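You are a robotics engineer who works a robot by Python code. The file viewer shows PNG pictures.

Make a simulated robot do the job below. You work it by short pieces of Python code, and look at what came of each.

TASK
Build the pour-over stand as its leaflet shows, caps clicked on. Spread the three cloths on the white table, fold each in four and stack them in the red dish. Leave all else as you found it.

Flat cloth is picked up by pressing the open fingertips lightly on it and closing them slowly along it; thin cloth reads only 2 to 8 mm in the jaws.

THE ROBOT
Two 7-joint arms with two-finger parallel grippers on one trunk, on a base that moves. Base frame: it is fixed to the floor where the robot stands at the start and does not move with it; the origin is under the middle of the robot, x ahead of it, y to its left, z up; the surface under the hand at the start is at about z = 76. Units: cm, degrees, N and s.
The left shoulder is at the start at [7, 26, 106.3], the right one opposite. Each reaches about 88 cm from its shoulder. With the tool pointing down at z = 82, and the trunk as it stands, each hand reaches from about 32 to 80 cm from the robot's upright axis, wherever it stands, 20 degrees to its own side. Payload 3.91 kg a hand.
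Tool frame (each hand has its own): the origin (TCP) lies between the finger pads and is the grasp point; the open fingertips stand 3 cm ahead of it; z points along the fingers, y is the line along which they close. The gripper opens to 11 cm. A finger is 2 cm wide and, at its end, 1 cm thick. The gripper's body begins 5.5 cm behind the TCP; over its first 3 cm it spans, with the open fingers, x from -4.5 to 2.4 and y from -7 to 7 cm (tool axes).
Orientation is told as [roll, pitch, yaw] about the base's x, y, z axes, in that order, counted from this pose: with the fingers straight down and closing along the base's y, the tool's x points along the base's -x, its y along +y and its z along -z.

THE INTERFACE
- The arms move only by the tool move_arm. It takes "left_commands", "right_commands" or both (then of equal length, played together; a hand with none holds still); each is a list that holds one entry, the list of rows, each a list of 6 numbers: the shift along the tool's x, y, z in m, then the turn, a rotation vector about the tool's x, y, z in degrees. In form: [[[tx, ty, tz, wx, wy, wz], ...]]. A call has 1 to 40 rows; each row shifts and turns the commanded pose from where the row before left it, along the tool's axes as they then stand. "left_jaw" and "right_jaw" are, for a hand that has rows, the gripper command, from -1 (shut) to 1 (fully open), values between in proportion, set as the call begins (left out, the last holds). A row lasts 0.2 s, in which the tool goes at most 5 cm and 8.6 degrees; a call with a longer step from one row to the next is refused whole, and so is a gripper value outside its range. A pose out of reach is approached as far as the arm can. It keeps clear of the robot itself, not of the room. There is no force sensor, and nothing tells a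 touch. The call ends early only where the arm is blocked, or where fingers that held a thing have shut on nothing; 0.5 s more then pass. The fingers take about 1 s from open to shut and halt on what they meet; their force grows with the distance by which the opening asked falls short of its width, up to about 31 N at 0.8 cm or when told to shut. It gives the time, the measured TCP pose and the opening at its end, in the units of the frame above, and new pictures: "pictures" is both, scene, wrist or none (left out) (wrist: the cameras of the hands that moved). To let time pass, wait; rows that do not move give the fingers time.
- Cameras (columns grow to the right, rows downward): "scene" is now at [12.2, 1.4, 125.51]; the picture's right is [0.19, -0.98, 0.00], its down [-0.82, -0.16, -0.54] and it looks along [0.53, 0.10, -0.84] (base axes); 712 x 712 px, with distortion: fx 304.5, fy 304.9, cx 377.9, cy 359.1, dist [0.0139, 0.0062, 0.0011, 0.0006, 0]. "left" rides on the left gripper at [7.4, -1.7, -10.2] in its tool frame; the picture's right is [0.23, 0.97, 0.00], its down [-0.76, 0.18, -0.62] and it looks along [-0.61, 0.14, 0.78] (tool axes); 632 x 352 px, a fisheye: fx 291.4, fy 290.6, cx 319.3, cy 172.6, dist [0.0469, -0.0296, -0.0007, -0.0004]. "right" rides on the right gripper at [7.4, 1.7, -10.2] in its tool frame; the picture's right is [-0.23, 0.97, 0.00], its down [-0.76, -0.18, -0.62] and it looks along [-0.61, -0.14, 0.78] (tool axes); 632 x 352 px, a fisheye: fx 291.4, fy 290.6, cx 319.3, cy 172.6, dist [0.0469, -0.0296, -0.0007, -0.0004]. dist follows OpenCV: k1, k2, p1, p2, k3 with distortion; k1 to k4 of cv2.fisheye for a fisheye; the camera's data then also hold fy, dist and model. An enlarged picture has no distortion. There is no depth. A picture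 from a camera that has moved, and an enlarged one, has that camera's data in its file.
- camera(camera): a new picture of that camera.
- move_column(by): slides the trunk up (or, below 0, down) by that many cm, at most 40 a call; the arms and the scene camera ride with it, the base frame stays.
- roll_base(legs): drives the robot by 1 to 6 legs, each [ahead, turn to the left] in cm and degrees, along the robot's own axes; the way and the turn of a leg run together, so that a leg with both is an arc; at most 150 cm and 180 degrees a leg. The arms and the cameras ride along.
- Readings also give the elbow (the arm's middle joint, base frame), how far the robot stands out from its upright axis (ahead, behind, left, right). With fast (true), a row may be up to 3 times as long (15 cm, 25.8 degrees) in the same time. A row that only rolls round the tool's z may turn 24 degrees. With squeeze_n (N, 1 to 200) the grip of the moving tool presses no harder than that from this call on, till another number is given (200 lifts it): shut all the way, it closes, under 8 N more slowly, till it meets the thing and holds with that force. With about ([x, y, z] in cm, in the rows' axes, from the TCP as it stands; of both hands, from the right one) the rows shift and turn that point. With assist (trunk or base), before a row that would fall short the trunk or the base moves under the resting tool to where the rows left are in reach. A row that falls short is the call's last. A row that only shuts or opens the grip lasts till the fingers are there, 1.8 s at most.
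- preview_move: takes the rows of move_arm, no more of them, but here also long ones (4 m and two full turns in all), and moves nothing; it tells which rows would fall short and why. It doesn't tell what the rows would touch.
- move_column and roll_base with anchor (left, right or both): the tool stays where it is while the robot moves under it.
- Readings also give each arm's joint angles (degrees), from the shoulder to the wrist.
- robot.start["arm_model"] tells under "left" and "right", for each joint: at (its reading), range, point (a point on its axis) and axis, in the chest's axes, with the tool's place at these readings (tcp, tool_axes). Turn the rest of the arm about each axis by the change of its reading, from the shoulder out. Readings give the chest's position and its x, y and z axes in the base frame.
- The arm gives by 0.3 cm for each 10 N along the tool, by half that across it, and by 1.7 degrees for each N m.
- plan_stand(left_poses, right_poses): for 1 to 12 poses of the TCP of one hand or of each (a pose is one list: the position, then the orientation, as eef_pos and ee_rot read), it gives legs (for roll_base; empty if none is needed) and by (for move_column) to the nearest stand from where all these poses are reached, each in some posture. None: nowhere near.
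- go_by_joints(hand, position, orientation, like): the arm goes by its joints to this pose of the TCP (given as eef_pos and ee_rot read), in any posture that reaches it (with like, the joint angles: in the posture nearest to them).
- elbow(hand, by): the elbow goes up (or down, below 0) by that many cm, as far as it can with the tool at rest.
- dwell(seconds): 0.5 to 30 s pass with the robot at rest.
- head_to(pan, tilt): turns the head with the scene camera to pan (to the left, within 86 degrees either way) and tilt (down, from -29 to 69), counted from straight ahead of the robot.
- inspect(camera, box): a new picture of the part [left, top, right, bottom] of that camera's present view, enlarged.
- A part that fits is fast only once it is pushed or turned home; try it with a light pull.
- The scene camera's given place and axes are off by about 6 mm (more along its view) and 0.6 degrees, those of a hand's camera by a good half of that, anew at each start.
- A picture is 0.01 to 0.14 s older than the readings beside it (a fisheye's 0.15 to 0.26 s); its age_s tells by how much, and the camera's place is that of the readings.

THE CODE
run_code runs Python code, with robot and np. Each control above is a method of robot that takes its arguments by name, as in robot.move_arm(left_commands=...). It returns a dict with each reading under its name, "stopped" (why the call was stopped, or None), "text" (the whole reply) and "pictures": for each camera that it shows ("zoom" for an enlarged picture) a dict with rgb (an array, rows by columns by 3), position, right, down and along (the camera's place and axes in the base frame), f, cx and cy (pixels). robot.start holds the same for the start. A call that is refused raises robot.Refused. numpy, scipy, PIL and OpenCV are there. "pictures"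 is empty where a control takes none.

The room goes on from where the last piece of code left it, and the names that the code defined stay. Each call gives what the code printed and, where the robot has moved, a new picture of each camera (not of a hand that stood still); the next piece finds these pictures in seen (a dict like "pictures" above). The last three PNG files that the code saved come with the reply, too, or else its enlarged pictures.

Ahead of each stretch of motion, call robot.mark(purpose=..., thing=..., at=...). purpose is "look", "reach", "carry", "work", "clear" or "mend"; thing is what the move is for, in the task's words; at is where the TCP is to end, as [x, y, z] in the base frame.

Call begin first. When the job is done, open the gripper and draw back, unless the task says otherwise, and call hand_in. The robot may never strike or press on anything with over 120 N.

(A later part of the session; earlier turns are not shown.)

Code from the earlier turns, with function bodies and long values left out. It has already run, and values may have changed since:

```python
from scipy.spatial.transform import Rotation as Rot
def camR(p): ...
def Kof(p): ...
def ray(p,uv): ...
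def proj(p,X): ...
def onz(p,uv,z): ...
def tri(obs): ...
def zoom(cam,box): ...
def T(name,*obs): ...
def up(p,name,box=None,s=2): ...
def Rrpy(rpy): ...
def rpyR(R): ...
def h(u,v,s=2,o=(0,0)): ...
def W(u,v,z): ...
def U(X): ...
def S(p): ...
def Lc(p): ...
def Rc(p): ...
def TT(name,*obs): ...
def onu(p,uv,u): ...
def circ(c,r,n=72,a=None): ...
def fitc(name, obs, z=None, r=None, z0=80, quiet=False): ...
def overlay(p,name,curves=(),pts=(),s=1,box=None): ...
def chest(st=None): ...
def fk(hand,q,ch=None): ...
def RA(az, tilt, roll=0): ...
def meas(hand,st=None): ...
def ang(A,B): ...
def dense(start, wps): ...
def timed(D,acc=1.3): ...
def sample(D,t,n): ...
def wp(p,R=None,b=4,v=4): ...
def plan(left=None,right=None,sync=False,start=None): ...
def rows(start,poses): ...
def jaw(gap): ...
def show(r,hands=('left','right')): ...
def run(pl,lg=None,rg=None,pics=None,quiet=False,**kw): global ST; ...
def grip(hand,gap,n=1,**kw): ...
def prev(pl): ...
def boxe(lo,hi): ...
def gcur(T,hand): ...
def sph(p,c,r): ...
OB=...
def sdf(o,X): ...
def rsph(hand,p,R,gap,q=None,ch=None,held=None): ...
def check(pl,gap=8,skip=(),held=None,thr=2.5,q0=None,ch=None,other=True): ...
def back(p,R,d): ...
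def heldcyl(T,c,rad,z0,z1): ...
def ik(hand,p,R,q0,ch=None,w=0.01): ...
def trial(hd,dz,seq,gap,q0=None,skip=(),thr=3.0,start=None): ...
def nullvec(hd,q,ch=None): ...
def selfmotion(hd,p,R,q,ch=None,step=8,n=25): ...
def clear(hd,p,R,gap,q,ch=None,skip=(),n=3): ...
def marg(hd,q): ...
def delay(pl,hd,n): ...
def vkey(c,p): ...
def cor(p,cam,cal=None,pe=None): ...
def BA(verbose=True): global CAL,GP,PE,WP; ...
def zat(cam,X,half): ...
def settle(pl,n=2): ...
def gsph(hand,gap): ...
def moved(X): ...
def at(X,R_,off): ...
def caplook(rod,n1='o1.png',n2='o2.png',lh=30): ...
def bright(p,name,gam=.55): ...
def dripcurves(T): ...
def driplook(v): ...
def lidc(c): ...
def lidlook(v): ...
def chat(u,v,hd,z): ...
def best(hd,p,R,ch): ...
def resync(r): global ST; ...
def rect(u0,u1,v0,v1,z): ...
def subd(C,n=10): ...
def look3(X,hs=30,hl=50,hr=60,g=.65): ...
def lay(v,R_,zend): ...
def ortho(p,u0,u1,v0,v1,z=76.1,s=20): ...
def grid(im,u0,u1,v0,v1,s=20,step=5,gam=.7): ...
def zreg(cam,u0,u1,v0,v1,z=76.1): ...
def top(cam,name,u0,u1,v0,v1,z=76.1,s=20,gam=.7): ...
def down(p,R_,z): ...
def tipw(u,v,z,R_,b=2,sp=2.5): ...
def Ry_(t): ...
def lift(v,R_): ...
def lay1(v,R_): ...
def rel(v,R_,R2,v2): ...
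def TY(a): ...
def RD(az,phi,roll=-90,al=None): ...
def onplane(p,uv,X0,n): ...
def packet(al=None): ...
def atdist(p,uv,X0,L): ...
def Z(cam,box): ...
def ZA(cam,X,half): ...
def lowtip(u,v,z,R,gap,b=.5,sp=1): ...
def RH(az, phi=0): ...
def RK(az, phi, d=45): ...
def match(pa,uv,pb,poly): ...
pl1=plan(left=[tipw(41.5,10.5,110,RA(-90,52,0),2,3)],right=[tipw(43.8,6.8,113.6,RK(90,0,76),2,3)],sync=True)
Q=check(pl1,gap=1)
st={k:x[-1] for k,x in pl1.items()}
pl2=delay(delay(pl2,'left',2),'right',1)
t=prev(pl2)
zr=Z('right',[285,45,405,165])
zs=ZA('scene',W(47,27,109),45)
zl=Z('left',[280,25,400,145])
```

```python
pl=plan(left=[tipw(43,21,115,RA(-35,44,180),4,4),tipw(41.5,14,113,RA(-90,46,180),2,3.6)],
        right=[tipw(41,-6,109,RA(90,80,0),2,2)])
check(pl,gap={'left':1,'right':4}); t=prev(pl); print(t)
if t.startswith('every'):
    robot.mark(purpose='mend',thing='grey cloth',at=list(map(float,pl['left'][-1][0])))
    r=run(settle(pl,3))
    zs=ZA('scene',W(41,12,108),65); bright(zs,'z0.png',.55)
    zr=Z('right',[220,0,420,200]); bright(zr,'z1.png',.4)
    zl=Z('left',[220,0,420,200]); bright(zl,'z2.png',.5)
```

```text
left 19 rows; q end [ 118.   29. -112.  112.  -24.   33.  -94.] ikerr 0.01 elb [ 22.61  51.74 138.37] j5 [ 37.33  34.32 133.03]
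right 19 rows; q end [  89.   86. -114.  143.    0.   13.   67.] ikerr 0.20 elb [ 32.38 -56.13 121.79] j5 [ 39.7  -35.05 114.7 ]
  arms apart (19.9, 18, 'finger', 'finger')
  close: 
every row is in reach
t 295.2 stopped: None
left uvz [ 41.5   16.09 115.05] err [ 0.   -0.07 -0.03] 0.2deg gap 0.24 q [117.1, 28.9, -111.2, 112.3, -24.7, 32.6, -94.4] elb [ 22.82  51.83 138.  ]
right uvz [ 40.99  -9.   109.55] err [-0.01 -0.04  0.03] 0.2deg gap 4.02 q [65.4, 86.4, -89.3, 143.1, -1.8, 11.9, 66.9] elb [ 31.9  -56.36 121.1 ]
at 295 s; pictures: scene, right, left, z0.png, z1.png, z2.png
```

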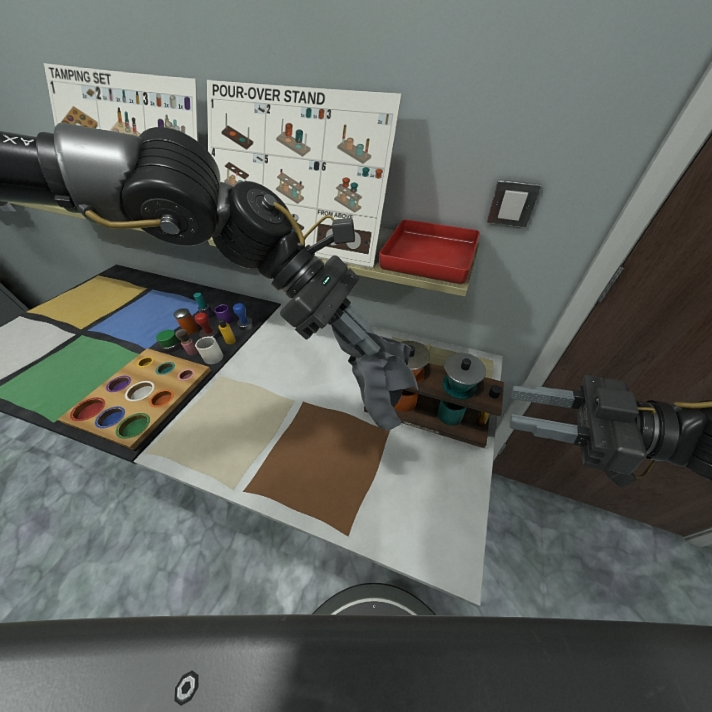

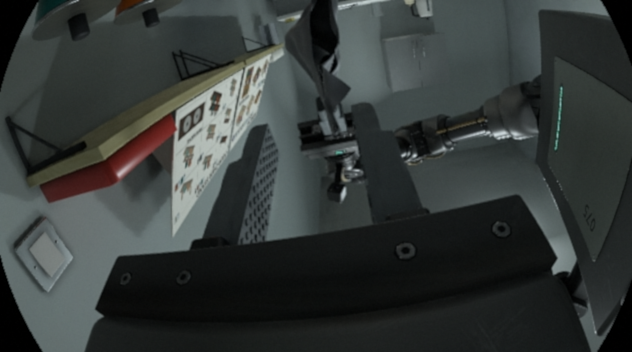

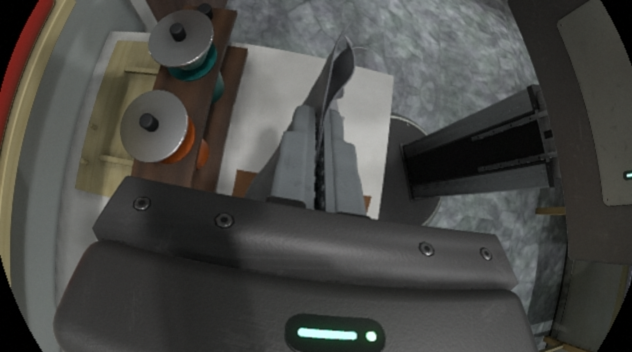

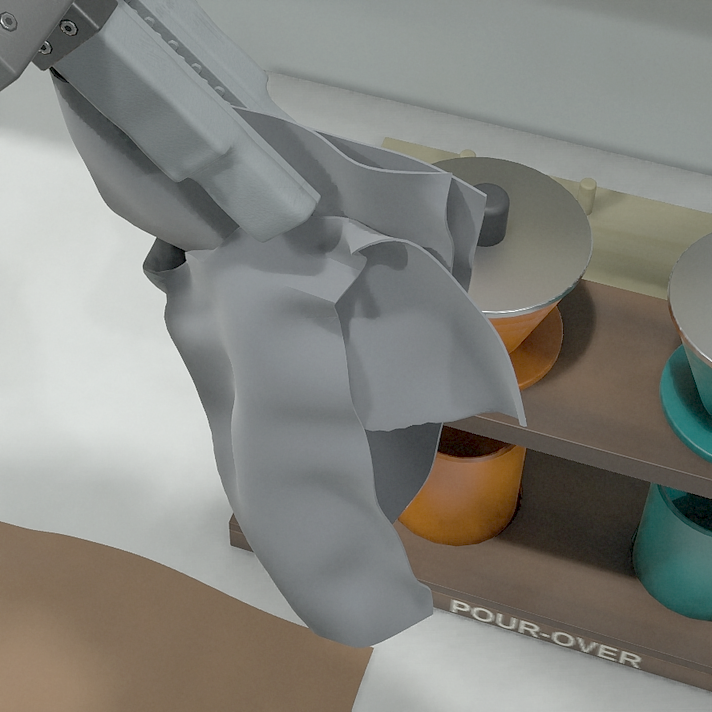

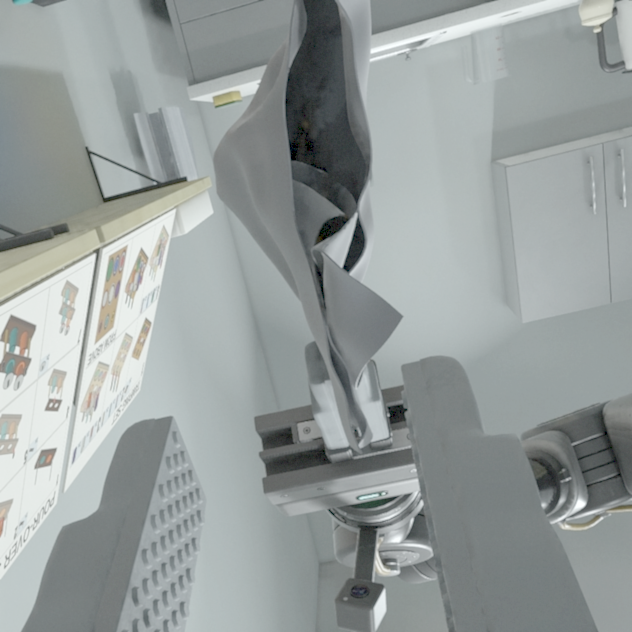

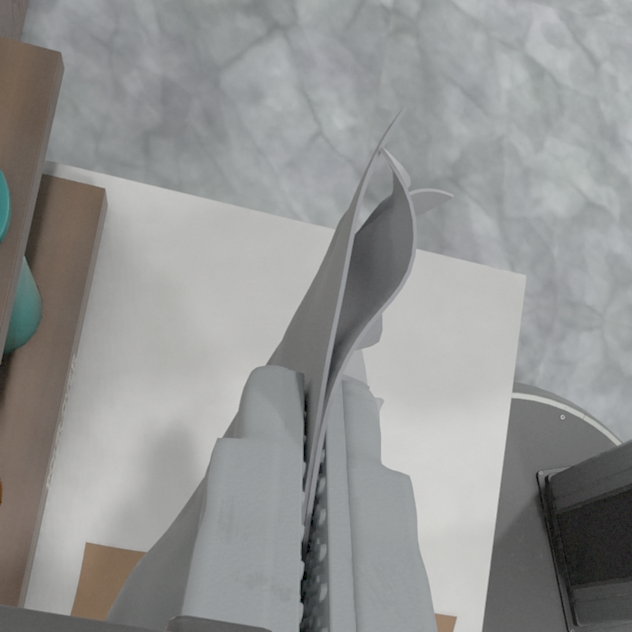

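```python
TT('flap tip',(zs,(525,425)),(zr,(402,316)),(zl,(452,195)))
TT('T_R',(zs,(485,195)),(zl,(402,108))); TT('B_R',(zs,(450,175)),(zl,(383,150)))
e1=np.array([(402,316),(360,283),(322,252)],float); e2=np.array([(402,316),(380,350),(355,385),(350,400)],float)
for uv in((510,370),(480,315),(440,262)): print('upper',match(zs,uv,zr,e2))
for uv in((480,411),(440,423),(390,430)): print('lower',match(zs,uv,zr,e1))
Pt,Rt=meas('left'); print('left tip',U(Pt+3*Rt[:,2]))
```

```text
flap tip [ 38.48   6.76 110.2 ] [0.04 0.02 0.04]
T_R [ 40.95   8.95 115.47] [0.04 0.04]
B_R [ 41.19   9.92 115.62] [0.04 0.04]
upper (array([ 39.3,   7.4, 111.2]), 0.0, array([382., 347.]))
upper (array([ 40. ,   8.5, 112.2]), 0.01, array([366., 369.]))
upper (array([ 40.7,   9.8, 113.1]), 0.0, array([355., 386.]))
lower (array([ 38.4,   7.9, 110.4]), 0.03, array([402., 316.]))
lower (array([ 38.2,   8.8, 110.4]), 0.36, array([402., 316.]))
lower (array([ 37.9,   9.9, 110.5]), 0.68, array([402., 316.]))
left tip [ 41.49  13.93 112.97]
at 295 s; pictures: none, as the robot has not moved
```

```python
Rf=RA(92,88,0)
pl=plan(left=[tipw(41,22,112,RA(-55,46,180),2,3)],right=[tipw(42.7,11.3,109.2,Rf,2,3)],sync=True)
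check(pl,gap={'left':1,'right':4}); t=prev(pl); print(t)
if t.startswith('every'):
    robot.mark(purpose='mend',thing='grey cloth',at=list(map(float,W(42.6,13.5,109.2))))
    r=run(settle(pl,3),rg=2.8)
    zs=ZA('scene',W(42,17,109),55); bright(zs,'z0.png',.55)
    zr=Z('right',[220,0,420,200]); bright(zr,'z1.png',.4)
```

```text
left 9 rows; q end [ 121.   44. -113.  131.  -30.    4.  -71.] ikerr 0.01 elb [ 14.88  57.89 137.56] j5 [ 28.29  39.35 132.54]
right 9 rows; q end [ 64.  52. -88. 133.   4.  -7.  66.] ikerr 0.01 elb [ 45.86 -41.59 112.29] j5 [ 44.6  -18.35 109.85]
  arms apart (10.1, 8, 'finger', 'finger')
  close: 
every row is in reach
t 297.8 stopped: None
left uvz [ 39.75  23.65 114.11] err [-0.01 -0.12  0.03] 0.2deg gap 0.24 q [121.7, 43.3, -113.6, 130.8, -29.4, 3.5, -70.7] elb [ 14.87  57.84 137.7 ]
right uvz [ 42.85   8.29 109.37] err [ 0.05 -0.02  0.07] 0.3deg gap 2.82 q [66.6, 52.5, -91.5, 133.6, 6.1, -7.5, 66.0] elb [ 46.24 -41.53 113.  ]
at 298 s; pictures: scene, right, left, z0.png, z1.png
```

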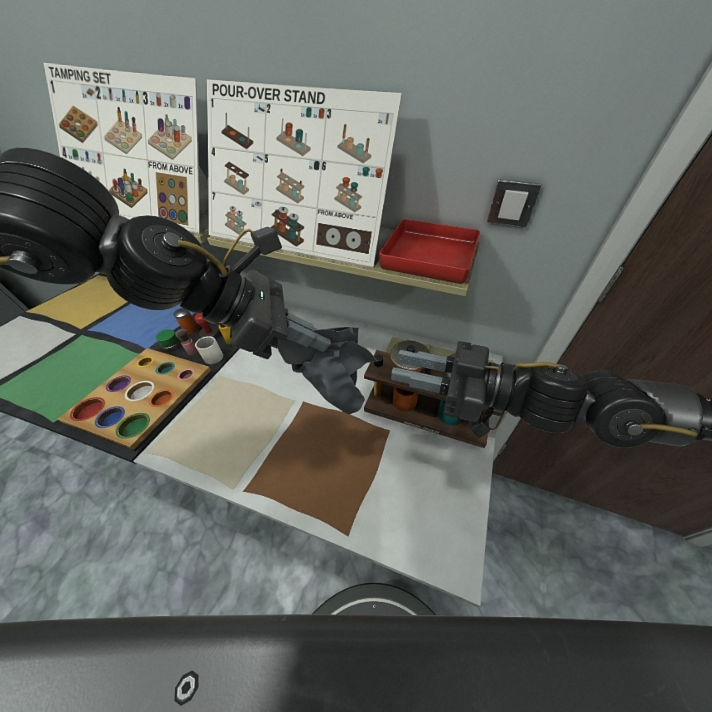

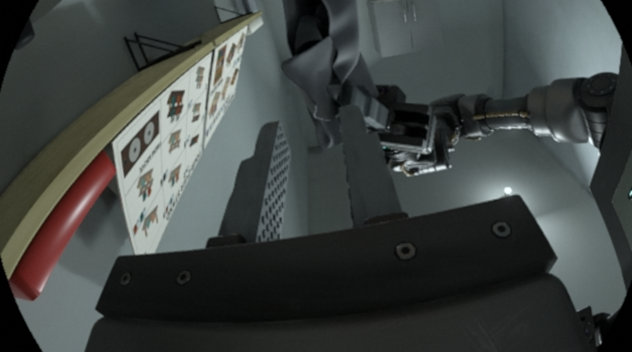

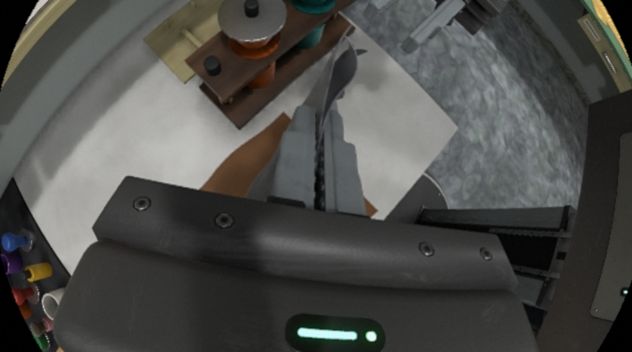

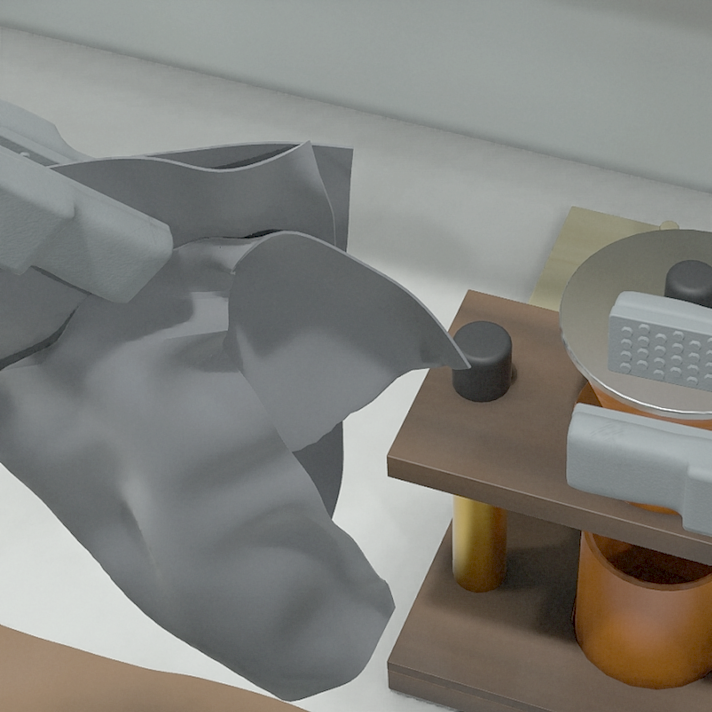

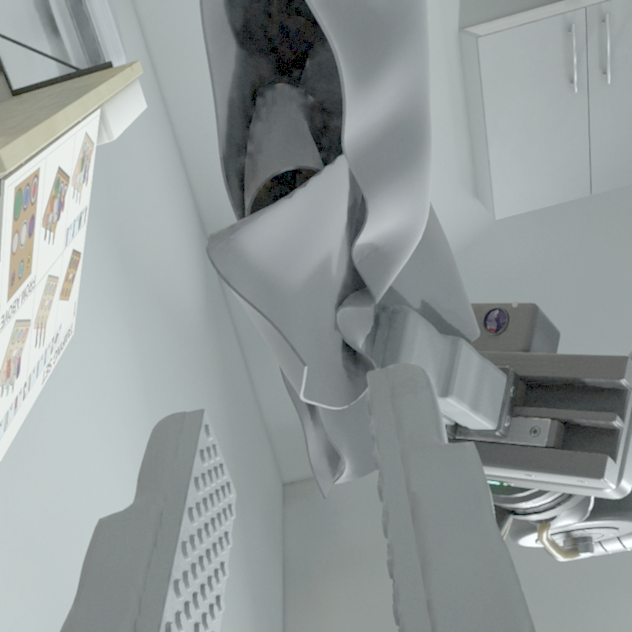

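```python
X=TT('flap tip',(zs,(468,368)),(zr,(305,367))); f=U(X)
TT('flap low',(zs,(330,435)),(zr,(210,238)))
pl=plan(right=[tipw(f[0]+.35,f[1]+2.0,f[2]+.1,Rf,.5,1.6)])
check(pl,gap=2.8); t=prev(pl); print(t)
if t.startswith('every') and abs(f[0]-42.6)<1.2 and abs(f[1]-14.4)<1.2:
    run(pl,quiet=True)
    r=grip('right',0,n=1,squeeze_n=20)
    zs=ZA('scene',W(42,17,109),55); bright(zs,'z0.png',.55)
    zr=Z('right',[220,0,420,200]); bright(zr,'z1.png',.4)
```

```text
flap tip [ 42.5   14.28 109.15] [0.07 0.07]
flap low [ 43.16  17.64 106.2 ] [1.26 1.26]
right 4 rows; q end [ 68.  44. -91. 129.   6. -12.  67.] ikerr 0.00 elb [ 48.48 -36.35 111.93] j5 [ 45.32 -13.26 109.67]
  arms apart (5.6, 3, 'finger', 'finger')
  close: 
every row is in reach
t 300.9 stopped: None
right uvz [ 43.02  13.31 109.37] err [0.07 0.03 0.02] 0.3deg gap 0.18 q [67.0, 43.9, -90.3, 129.3, 5.1, -11.8, 67.0] elb [ 48.4  -36.35 111.7 ]
at 301 s; pictures: scene, right, z0.png, z1.png
```

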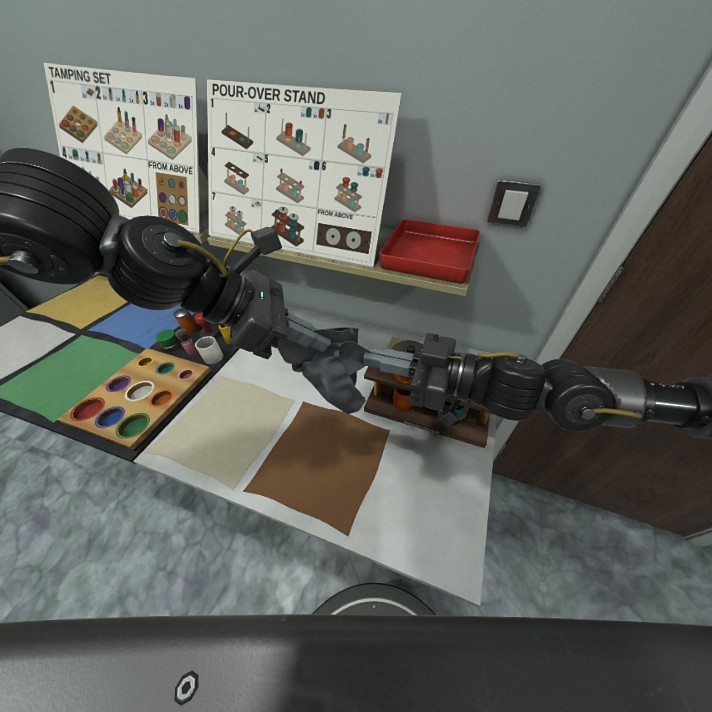

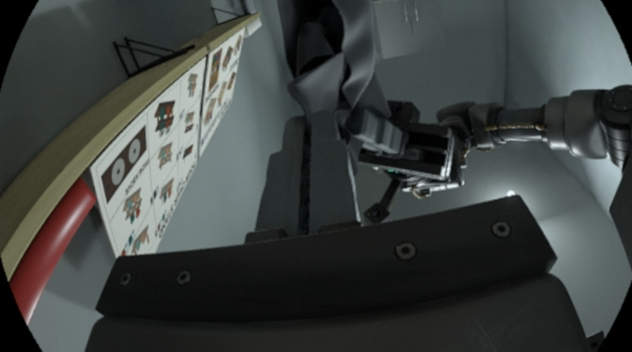

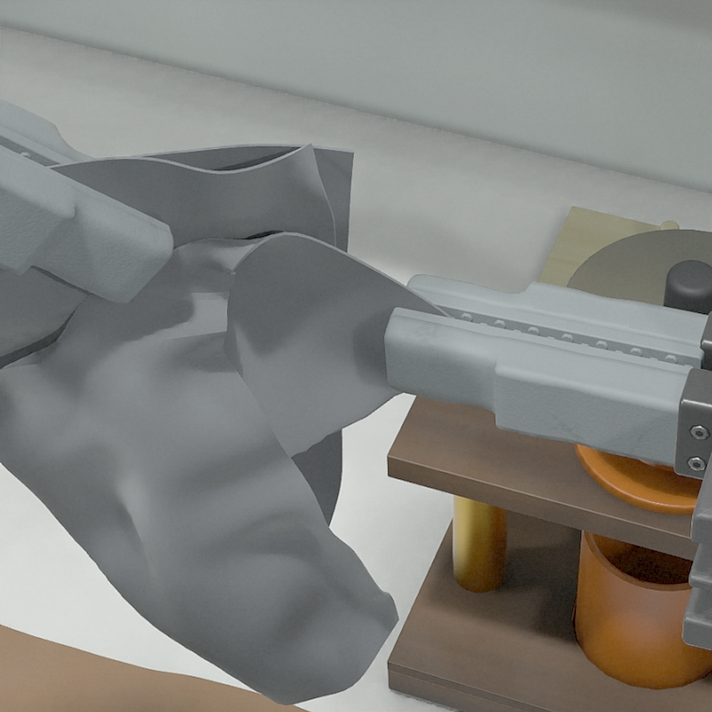

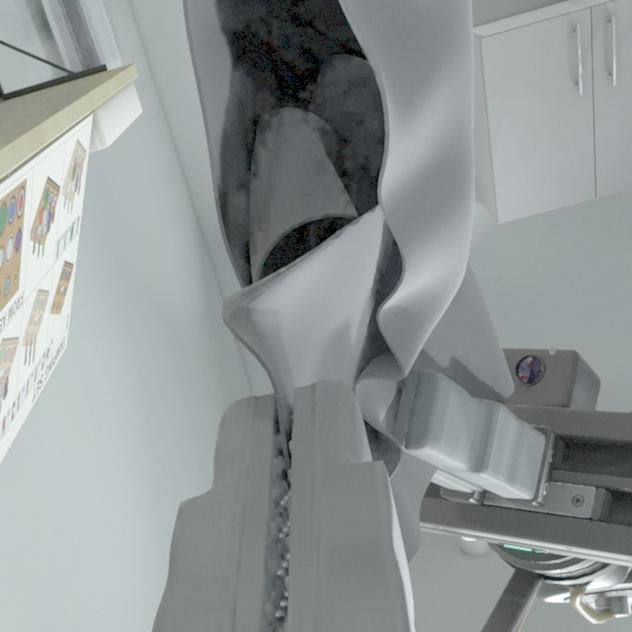

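```python
grip('left',0,n=1,squeeze_n=3,quiet=True)
pl=plan(right=[tipw(42.6,11.8,107.4,Rf,.5,1.2)])
r=run(settle(pl,1),squeeze_n=20); print('left gap',r['left_finger_gap'],U(meas('left')[0]))
zs=ZA('scene',W(42,17,107),65); bright(zs,'z0.png',.55)
zr=Z('right',[220,0,420,200]); bright(zr,'z1.png',.4)
```

```text
t 303.1 stopped: None
right uvz [ 42.76   8.83 107.53] err [0.06 0.02 0.03] 0.3deg gap 0.18 q [64.3, 51.3, -92.3, 131.9, 7.4, -6.6, 63.4] elb [ 46.16 -40.93 111.7 ]
left gap 0.24 [ 39.8   23.69 114.07]
at 304 s; pictures: scene, right, z0.png, z1.png
```

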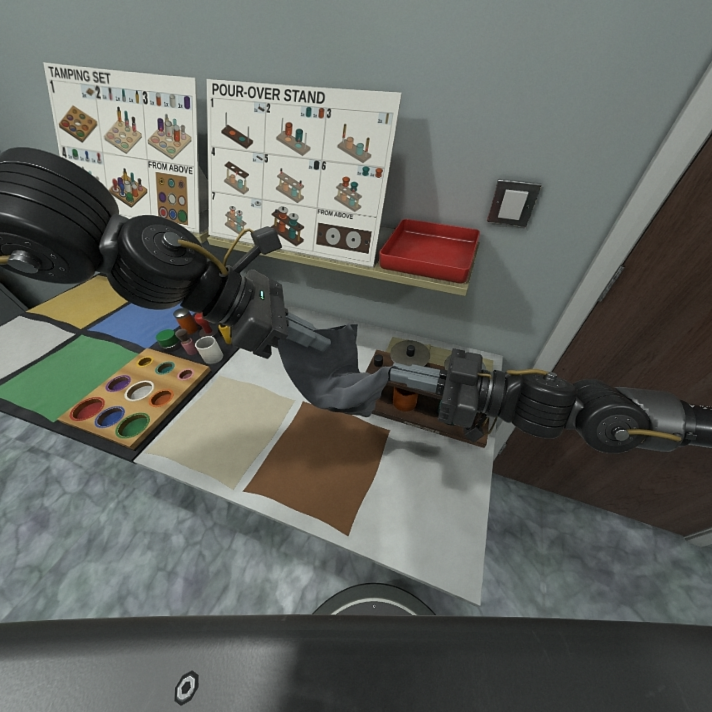

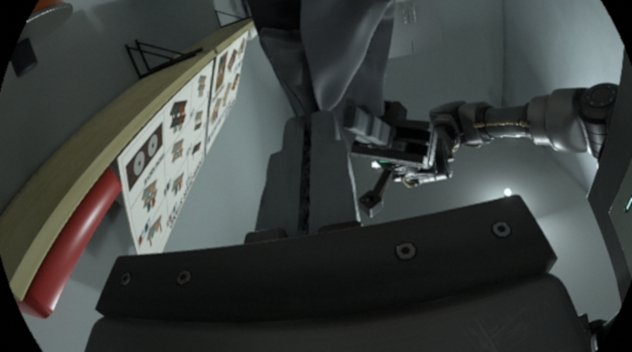

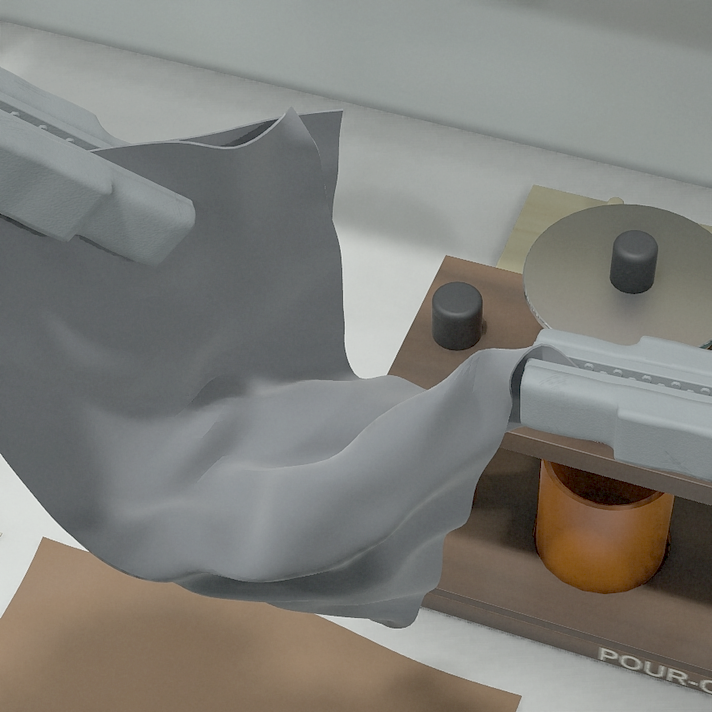

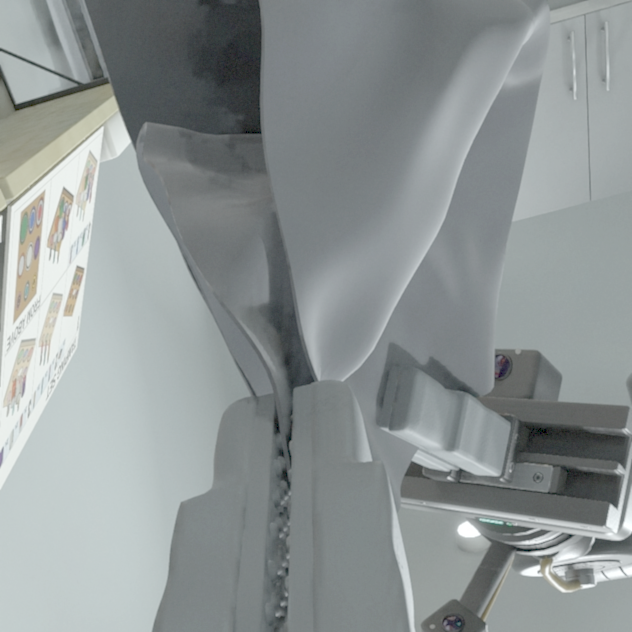

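```python
pl=plan(left=[tipw(41,22,115,RA(-55,46,180),2,2)],right=[tipw(43,13.5,101,RA(92,75,0),1,2.5)],sync=True)
check(pl,gap=1); t=prev(pl); print(t)
if t.startswith('every'):
    run(pl,lg=0,rg=0,squeeze_n=20,quiet=True)
    robot.mark(purpose='clear',thing='grey cloth',at=list(map(float,W(41,-6,102))))
    pl=delay(plan(right=[tipw(41,-3,101,RA(85,72,0),1,3.5)]),'right',1)
    r=run(settle(pl,3),rg=3.5)
    zs=ZA('scene',W(41,22,105),80); bright(zs,'z0.png',.55)
    zr=Z('right',[200,0,445,245]); bright(zr,'z1.png',.4)
```

```text
left 5 rows; q end [ 126.   44. -112.  130.  -31.    8.  -68.] ikerr 0.01 elb [ 13.83  57.53 139.3 ] j5 [ 27.79  39.15 135.33]
right 5 rows; q end [ 68.  47. -96. 128.  -3. -13.  67.] ikerr 0.00 elb [ 47.86 -38.05 112.36] j5 [ 45.58 -15.16 108.01]
  arms apart (10.7, 0, 'finger', 'finger')
  close: 
every row is in reach
t 308.2 stopped: None
right uvz [ 40.81  -5.88 101.98] err [ 0.05 -0.04  0.05] 0.2deg gap 3.48 q [61.8, 76.8, -96.6, 142.6, -0.8, -5.1, 59.3] elb [ 36.2  -53.35 117.4 ]
at 309 s; pictures: scene, right, left, z0.png, z1.png
```

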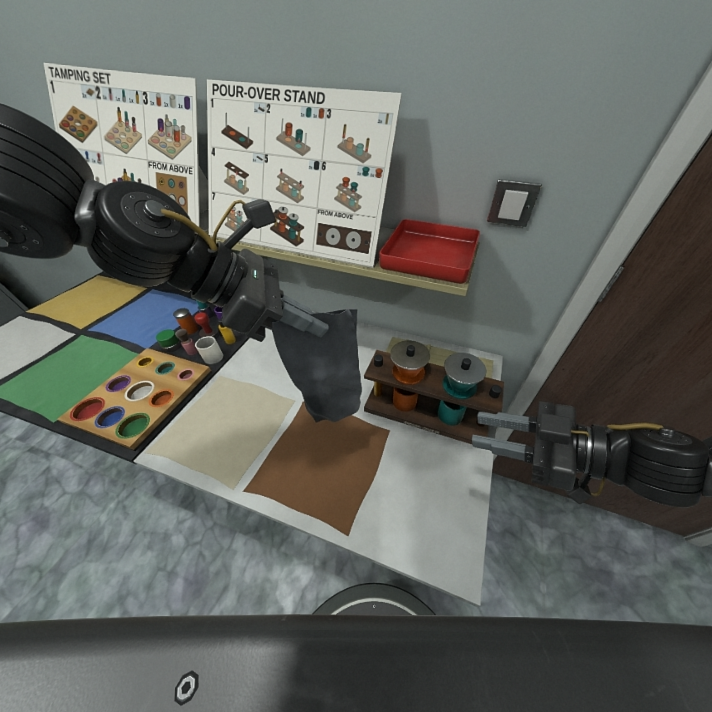

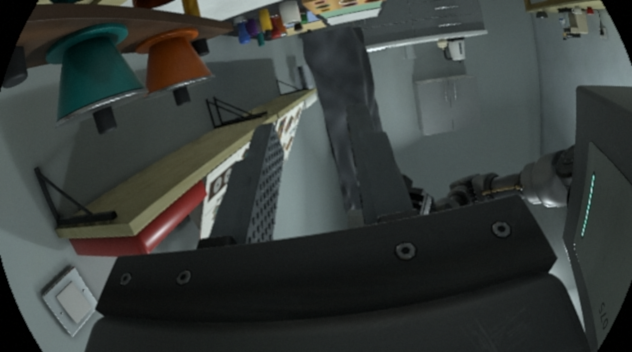

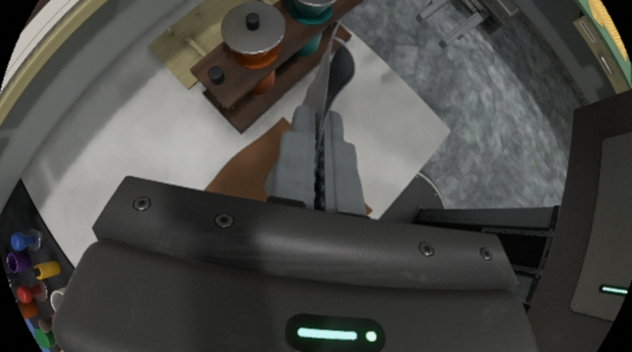

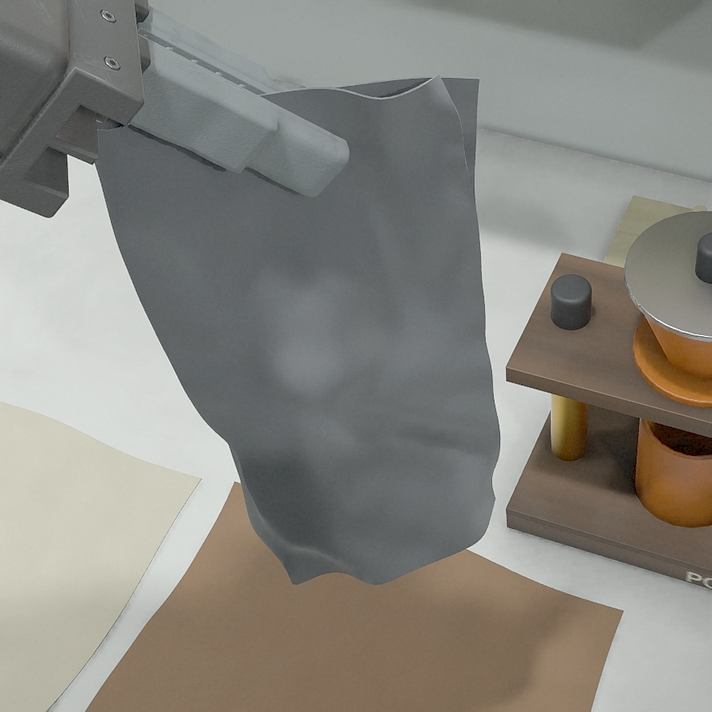

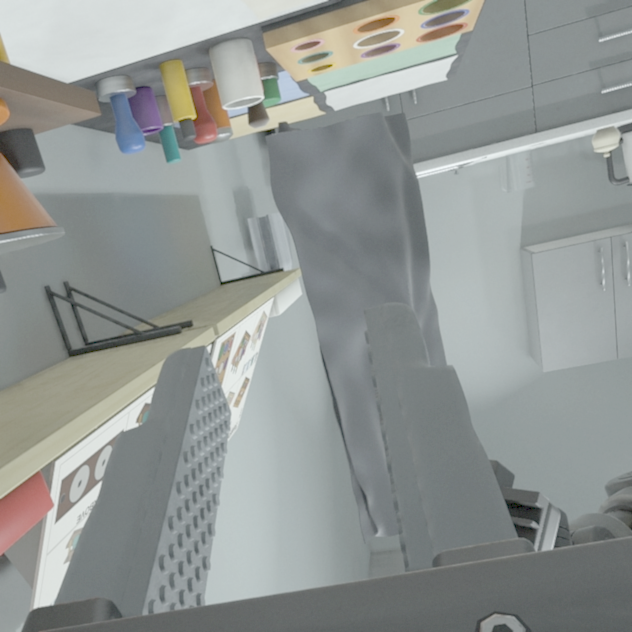

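```python
zr=Z('right',[280,0,400,120]); bright(zr,'z1.png',.4)
zs2=ZA('scene',W(41,22,95),40); bright(zs2,'z0.png',.5)
```

```text
at 309 s; pictures: z1.png, z0.png
```

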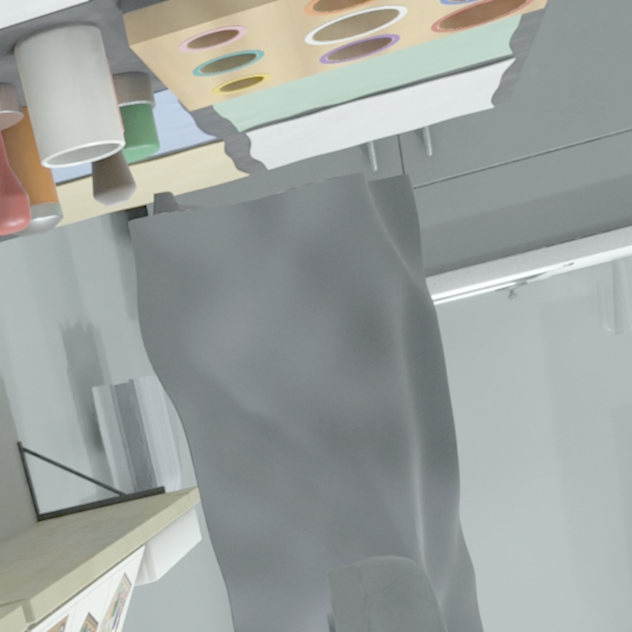

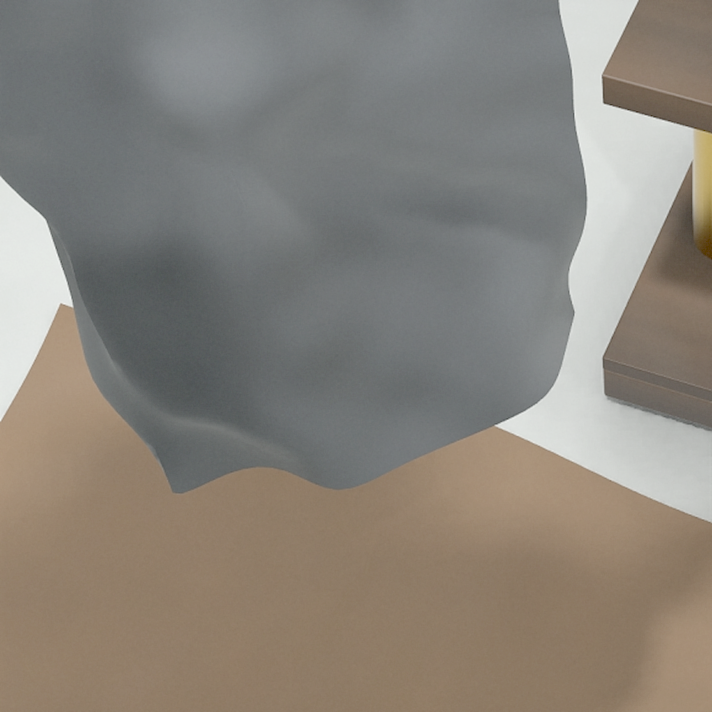

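```python
Pt,Rt=meas('left'); tip=Pt+3*Rt[:,2]; a=W(np.cos(np.radians(-55)),np.sin(np.radians(-55)),0); b=W(np.cos(np.radians(35)),np.sin(np.radians(35)),0)
def rel(X): d=X-tip; return np.round([d@a,d@b,d[2]],1)
for nm,p1,p2 in(('fold',(177,492),(407,176)),('bump',(335,489),(362,175)),('open',(553,390),(131,222))):
    X,e=tri([(zs2,p1),(zr,p2)]); print(nm,rel(X),e)
zl=Z('left',[280,20,400,140])
print('top',[rel(onplane(zs,q,tip,b)) for q in((98,130),(478,80),(230,443),(497,440))])
for hd in(0,-5):
    ch=chat(0,0,hd,123.2); o=[]
    for X,ph in(((77.8,7,134.5),0),((77.8,18.5,120),0),((77.8,11,112.3),0),((77.8,11,112.3),-20),((77.8,11,112.3),-35),((77.8,8.5,112.3),-35)):
        R=RA(-90,ph,-90)@TY(-46)@Rot.from_euler('z',180,degrees=True).as_matrix(); o.append(best('left',W(*X)-3*R[:,2],R,ch))
    print(hd,o,U(R[:,2]),U(R[:,0]))
```

```text
fold [ -4.4  -1.4 -21.5] [0.02 0.02]
bump [ -1.1  -2.2 -21.5] [0.03 0.03]
open [  4.6   0.  -21.8] [0.87 0.87]
top [array([-6.6,  0. ,  2.6]), array([5.1, 0. , 2.1]), array([ -5.5,   0. , -13.5]), array([  5.1,   0. , -17. ])]
0 [13, 27, 27, 19, 11, 8] [ 0.72  0.4  -0.57] [ 0.69 -0.41  0.59]
-5 [20, 25, 26, 16, 12, 11] [ 0.72  0.4  -0.57] [ 0.69 -0.41  0.59]
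at 309 s; pictures: 700_zoom.png
```

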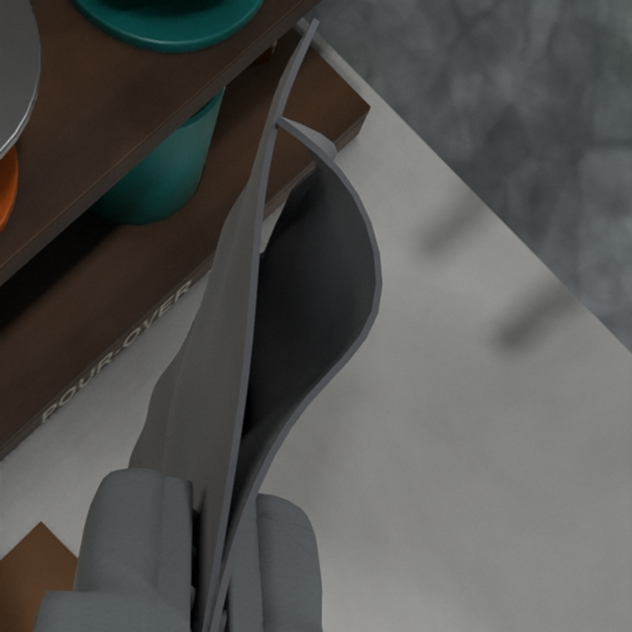

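```python
robot.mark(purpose='carry',thing='grey cloth',at=list(map(float,W(75.2,7.8,137))))
r=robot.roll_base(legs=[[0,-21]]); resync(r)
RZ=Rot.from_euler('z',180,degrees=True).as_matrix()
def RY(az,phi=0,d=46): return RA(az-90,phi,-90)@TY(-d)@RZ   # plumb cloth, camera on top
pl=plan(left=[tipw(47,9,123,RY(-55),5,3.6),tipw(56,10,135.5,RY(-18),6,4),tipw(68,9,136.8,RY(0),3,3.2),tipw(77.3,8.2,135.3,RY(0),2,2)])
check(pl,gap=1); t=prev(pl); print(t)
```

```text
stopped None chest [  0.04   0.08 123.21] heading -2.2
t 310.3 stopped: None
left uvz [ 45.66   7.98 117.06] err [0. 0. 0.] 0.0deg gap 0.24 q [125.8, 43.3, -112.8, 129.8, -30.1, 7.7, -67.9] elb [ 33.54  48.68 139.5 ]
right uvz [ 36.05 -20.   101.96] err [0. 0. 0.] 0.0deg gap 3.48 q [61.6, 76.8, -96.6, 142.8, -0.6, -5.8, 59.2] elb [ 14.73 -62.76 117.4 ]
left 19 rows; q end [ 135.   -4. -131.   48.  -58.   25.  -30.] ikerr 0.01 elb [ 35.84  19.85 148.32] j5 [ 54.46   6.6  153.46]
  arms apart (27.9, 0, 'finger', 'finger')
  close: 
every row is in reach
at 311 s; pictures: scene, right, left
```

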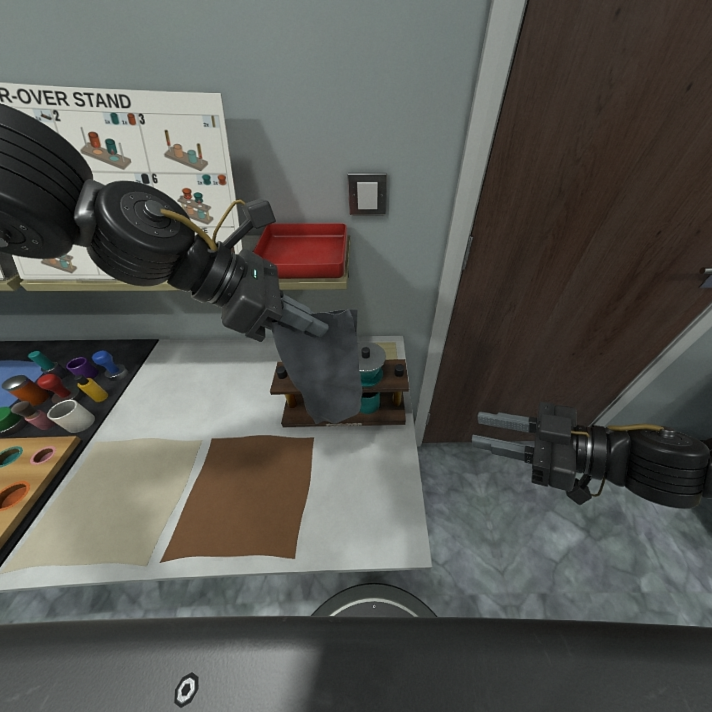

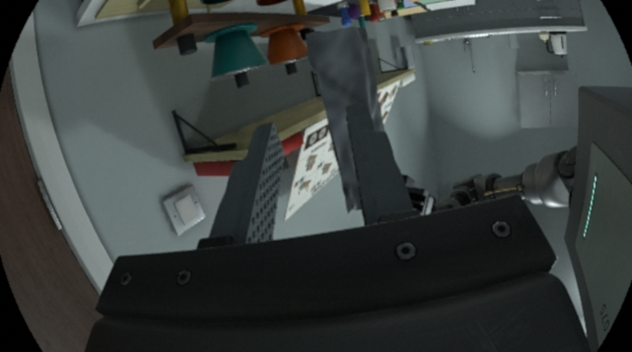

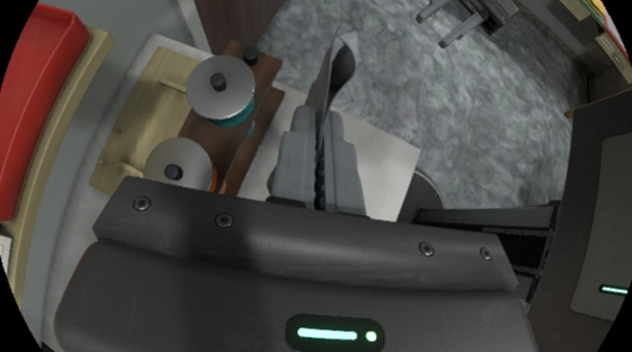

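```python
r=run(settle(pl,3))
zs=ZA('scene',W(77,10,122),65); bright(zs,'z0.png',.6)
zr=ZA('right',W(77,10,122),55); bright(zr,'z1.png',.45)
```

```text
t 315.4 stopped: None
left uvz [ 75.08   8.08 137.39] err [-0.06 -0.12  0.01] 0.3deg gap 0.24 q [134.0, -3.2, -127.2, 46.6, -61.0, 22.1, -32.3] elb [ 36.14  20.16 148.  ]
at 315 s; pictures: scene, left, z0.png, z1.png
```

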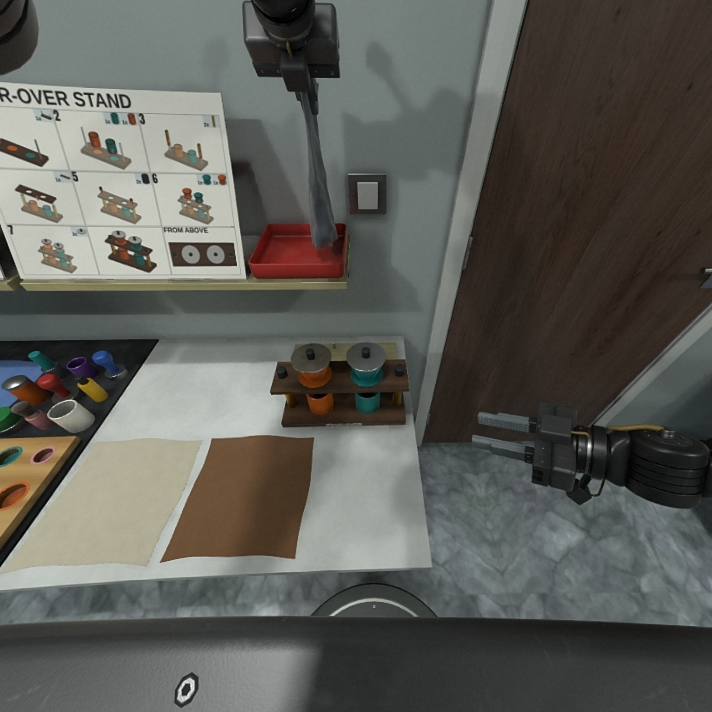

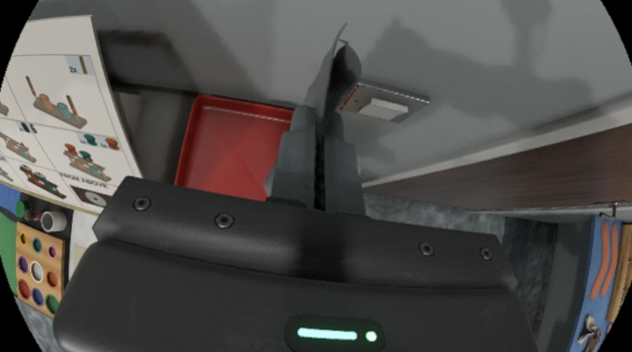

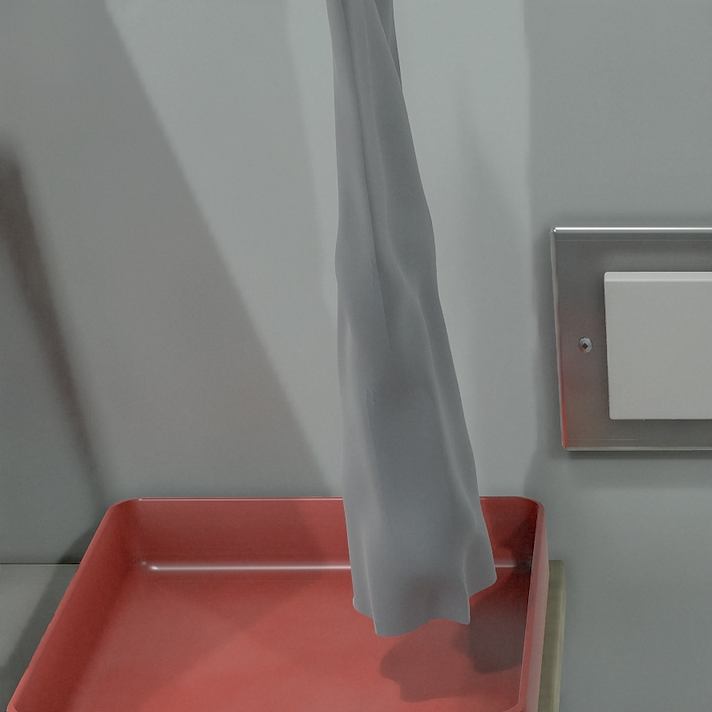

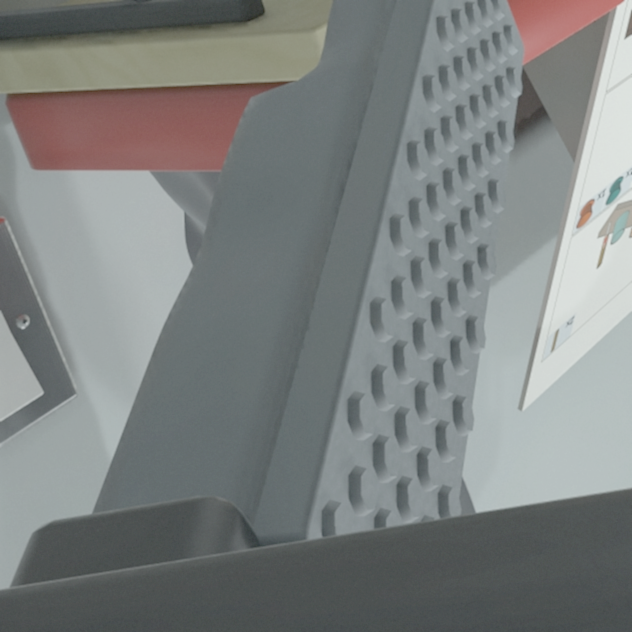

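```python
pl=plan(left=[tipw(77.2,8.1,133.8,RY(0),.5,1.2),tipw(77.2,6.5,132.6,RY(0),.4,1),tipw(77.2,9.3,130.6,RY(0),1,1.5),tipw(77.2,18.6,120.8,RY(0),1,1.9)])
check(pl,gap=1); t=prev(pl); print(t)
if t.startswith('every'):
    robot.mark(purpose='work',thing='grey cloth',at=list(map(float,W(75.2,10,114.5))))
    r=run(settle(pl,1))
    zs=ZA('scene',W(77,13.5,115),55); bright(zs,'z0.png',.6)
    zl=Z('left',[250,0,560,245]); bright(zl,'z1.png',.55)
```

```text
left 14 rows; q end [ 128.   18. -126.   79.  -52.   -2.  -26.] ikerr 0.01 elb [ 38.53  34.15 144.17] j5 [ 55.96  18.71 141.64]
  arms apart (47.6, 2, 'upper', 'finger')
  close: l body-leaflet -0.3@13, l flange-leaflet 1.3@13, l cam-leaflet 1.3@13, l wrist-leaflet 1.8@13
every row is in reach
t 318.9 stopped: None
left uvz [ 74.94  18.5  122.89] err [-0.1  -0.1   0.01] 0.3deg gap 0.24 q [126.1, 19.6, -122.0, 79.1, -54.7, -3.6, -27.3] elb [ 38.8   34.81 143.4 ]
at 319 s; pictures: scene, left, z0.png, z1.png
```

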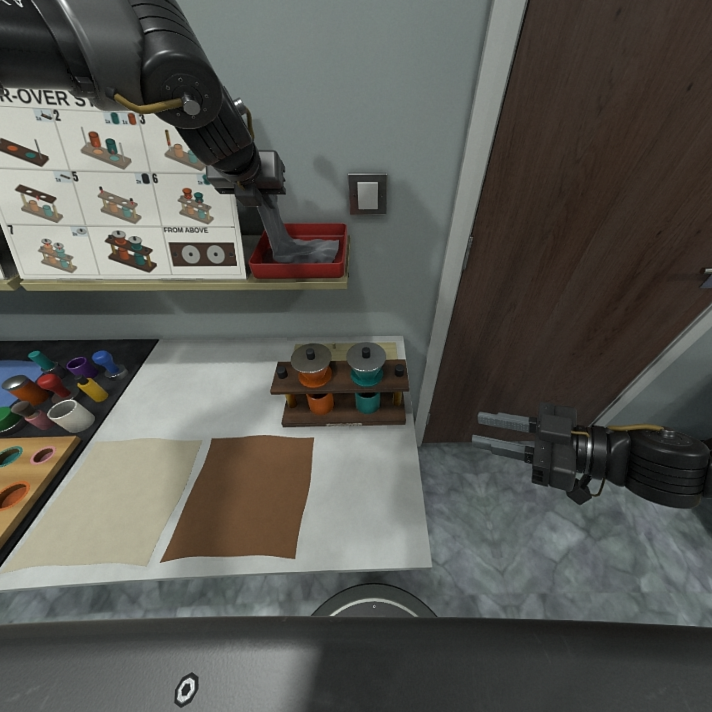

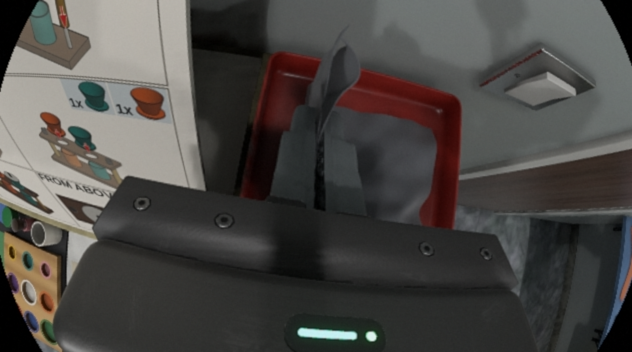

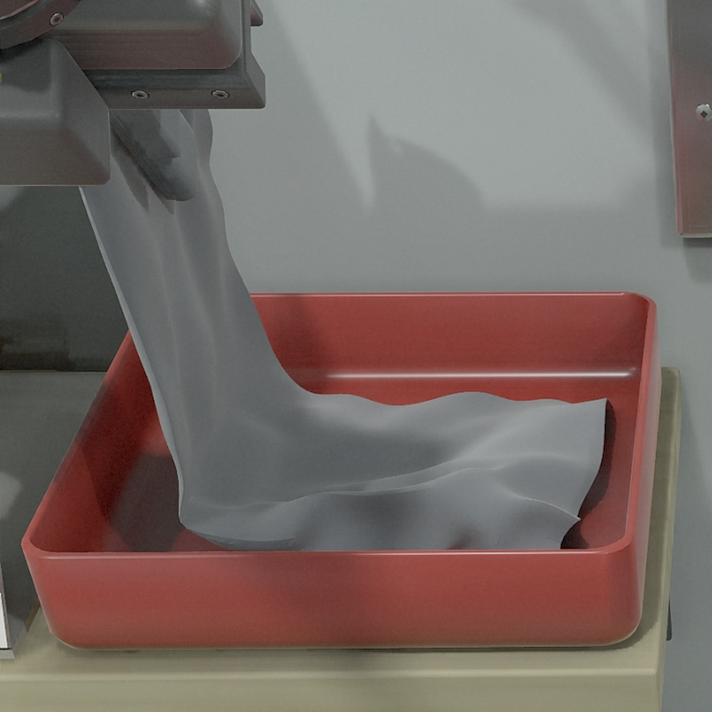

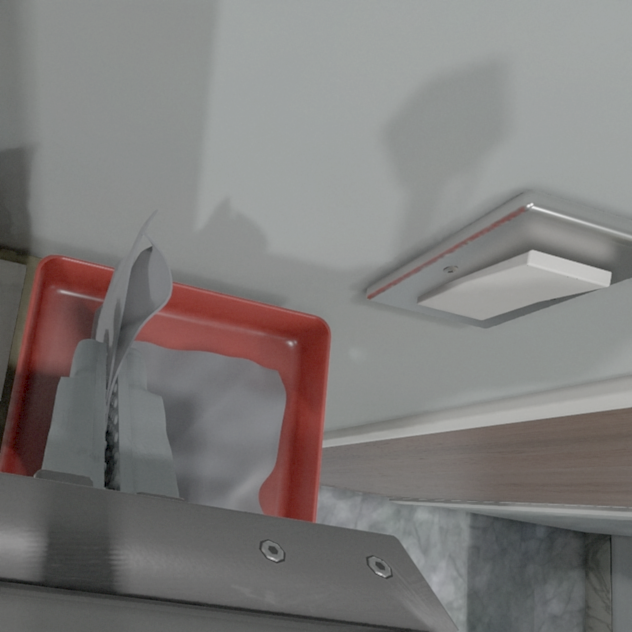

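```python
OB.pop('leaflet',None)
for i,z_ in enumerate(np.arange(109.7,137,3)):
    OB['leaf%d'%i]=('box',(67.6+(z_-109.7)*.55,23.8,z_),(88,140,z_+3))
zl=Z('left',[330,60,480,210]); bright(zl,'z1.png',.55)
top('left','t1.png',68,87,3,23,z=111,s=32)
print([np.round(U(onz(zs,q,z_)),1) for q,z_ in(((607,400),111),((580,518),111.8),((560,545),111),((180,520),111.3),((305,392),111))])
```

```text
[array([ 81.8,   5.9, 111. ]), array([ 71.9,   6.2, 111.8]), array([ 71.7,   6.9, 111. ]), array([ 73. ,  19.3, 111.3]), array([ 82.6,  16.9, 111. ])]
at 319 s; pictures: z1.png, t1.png
```

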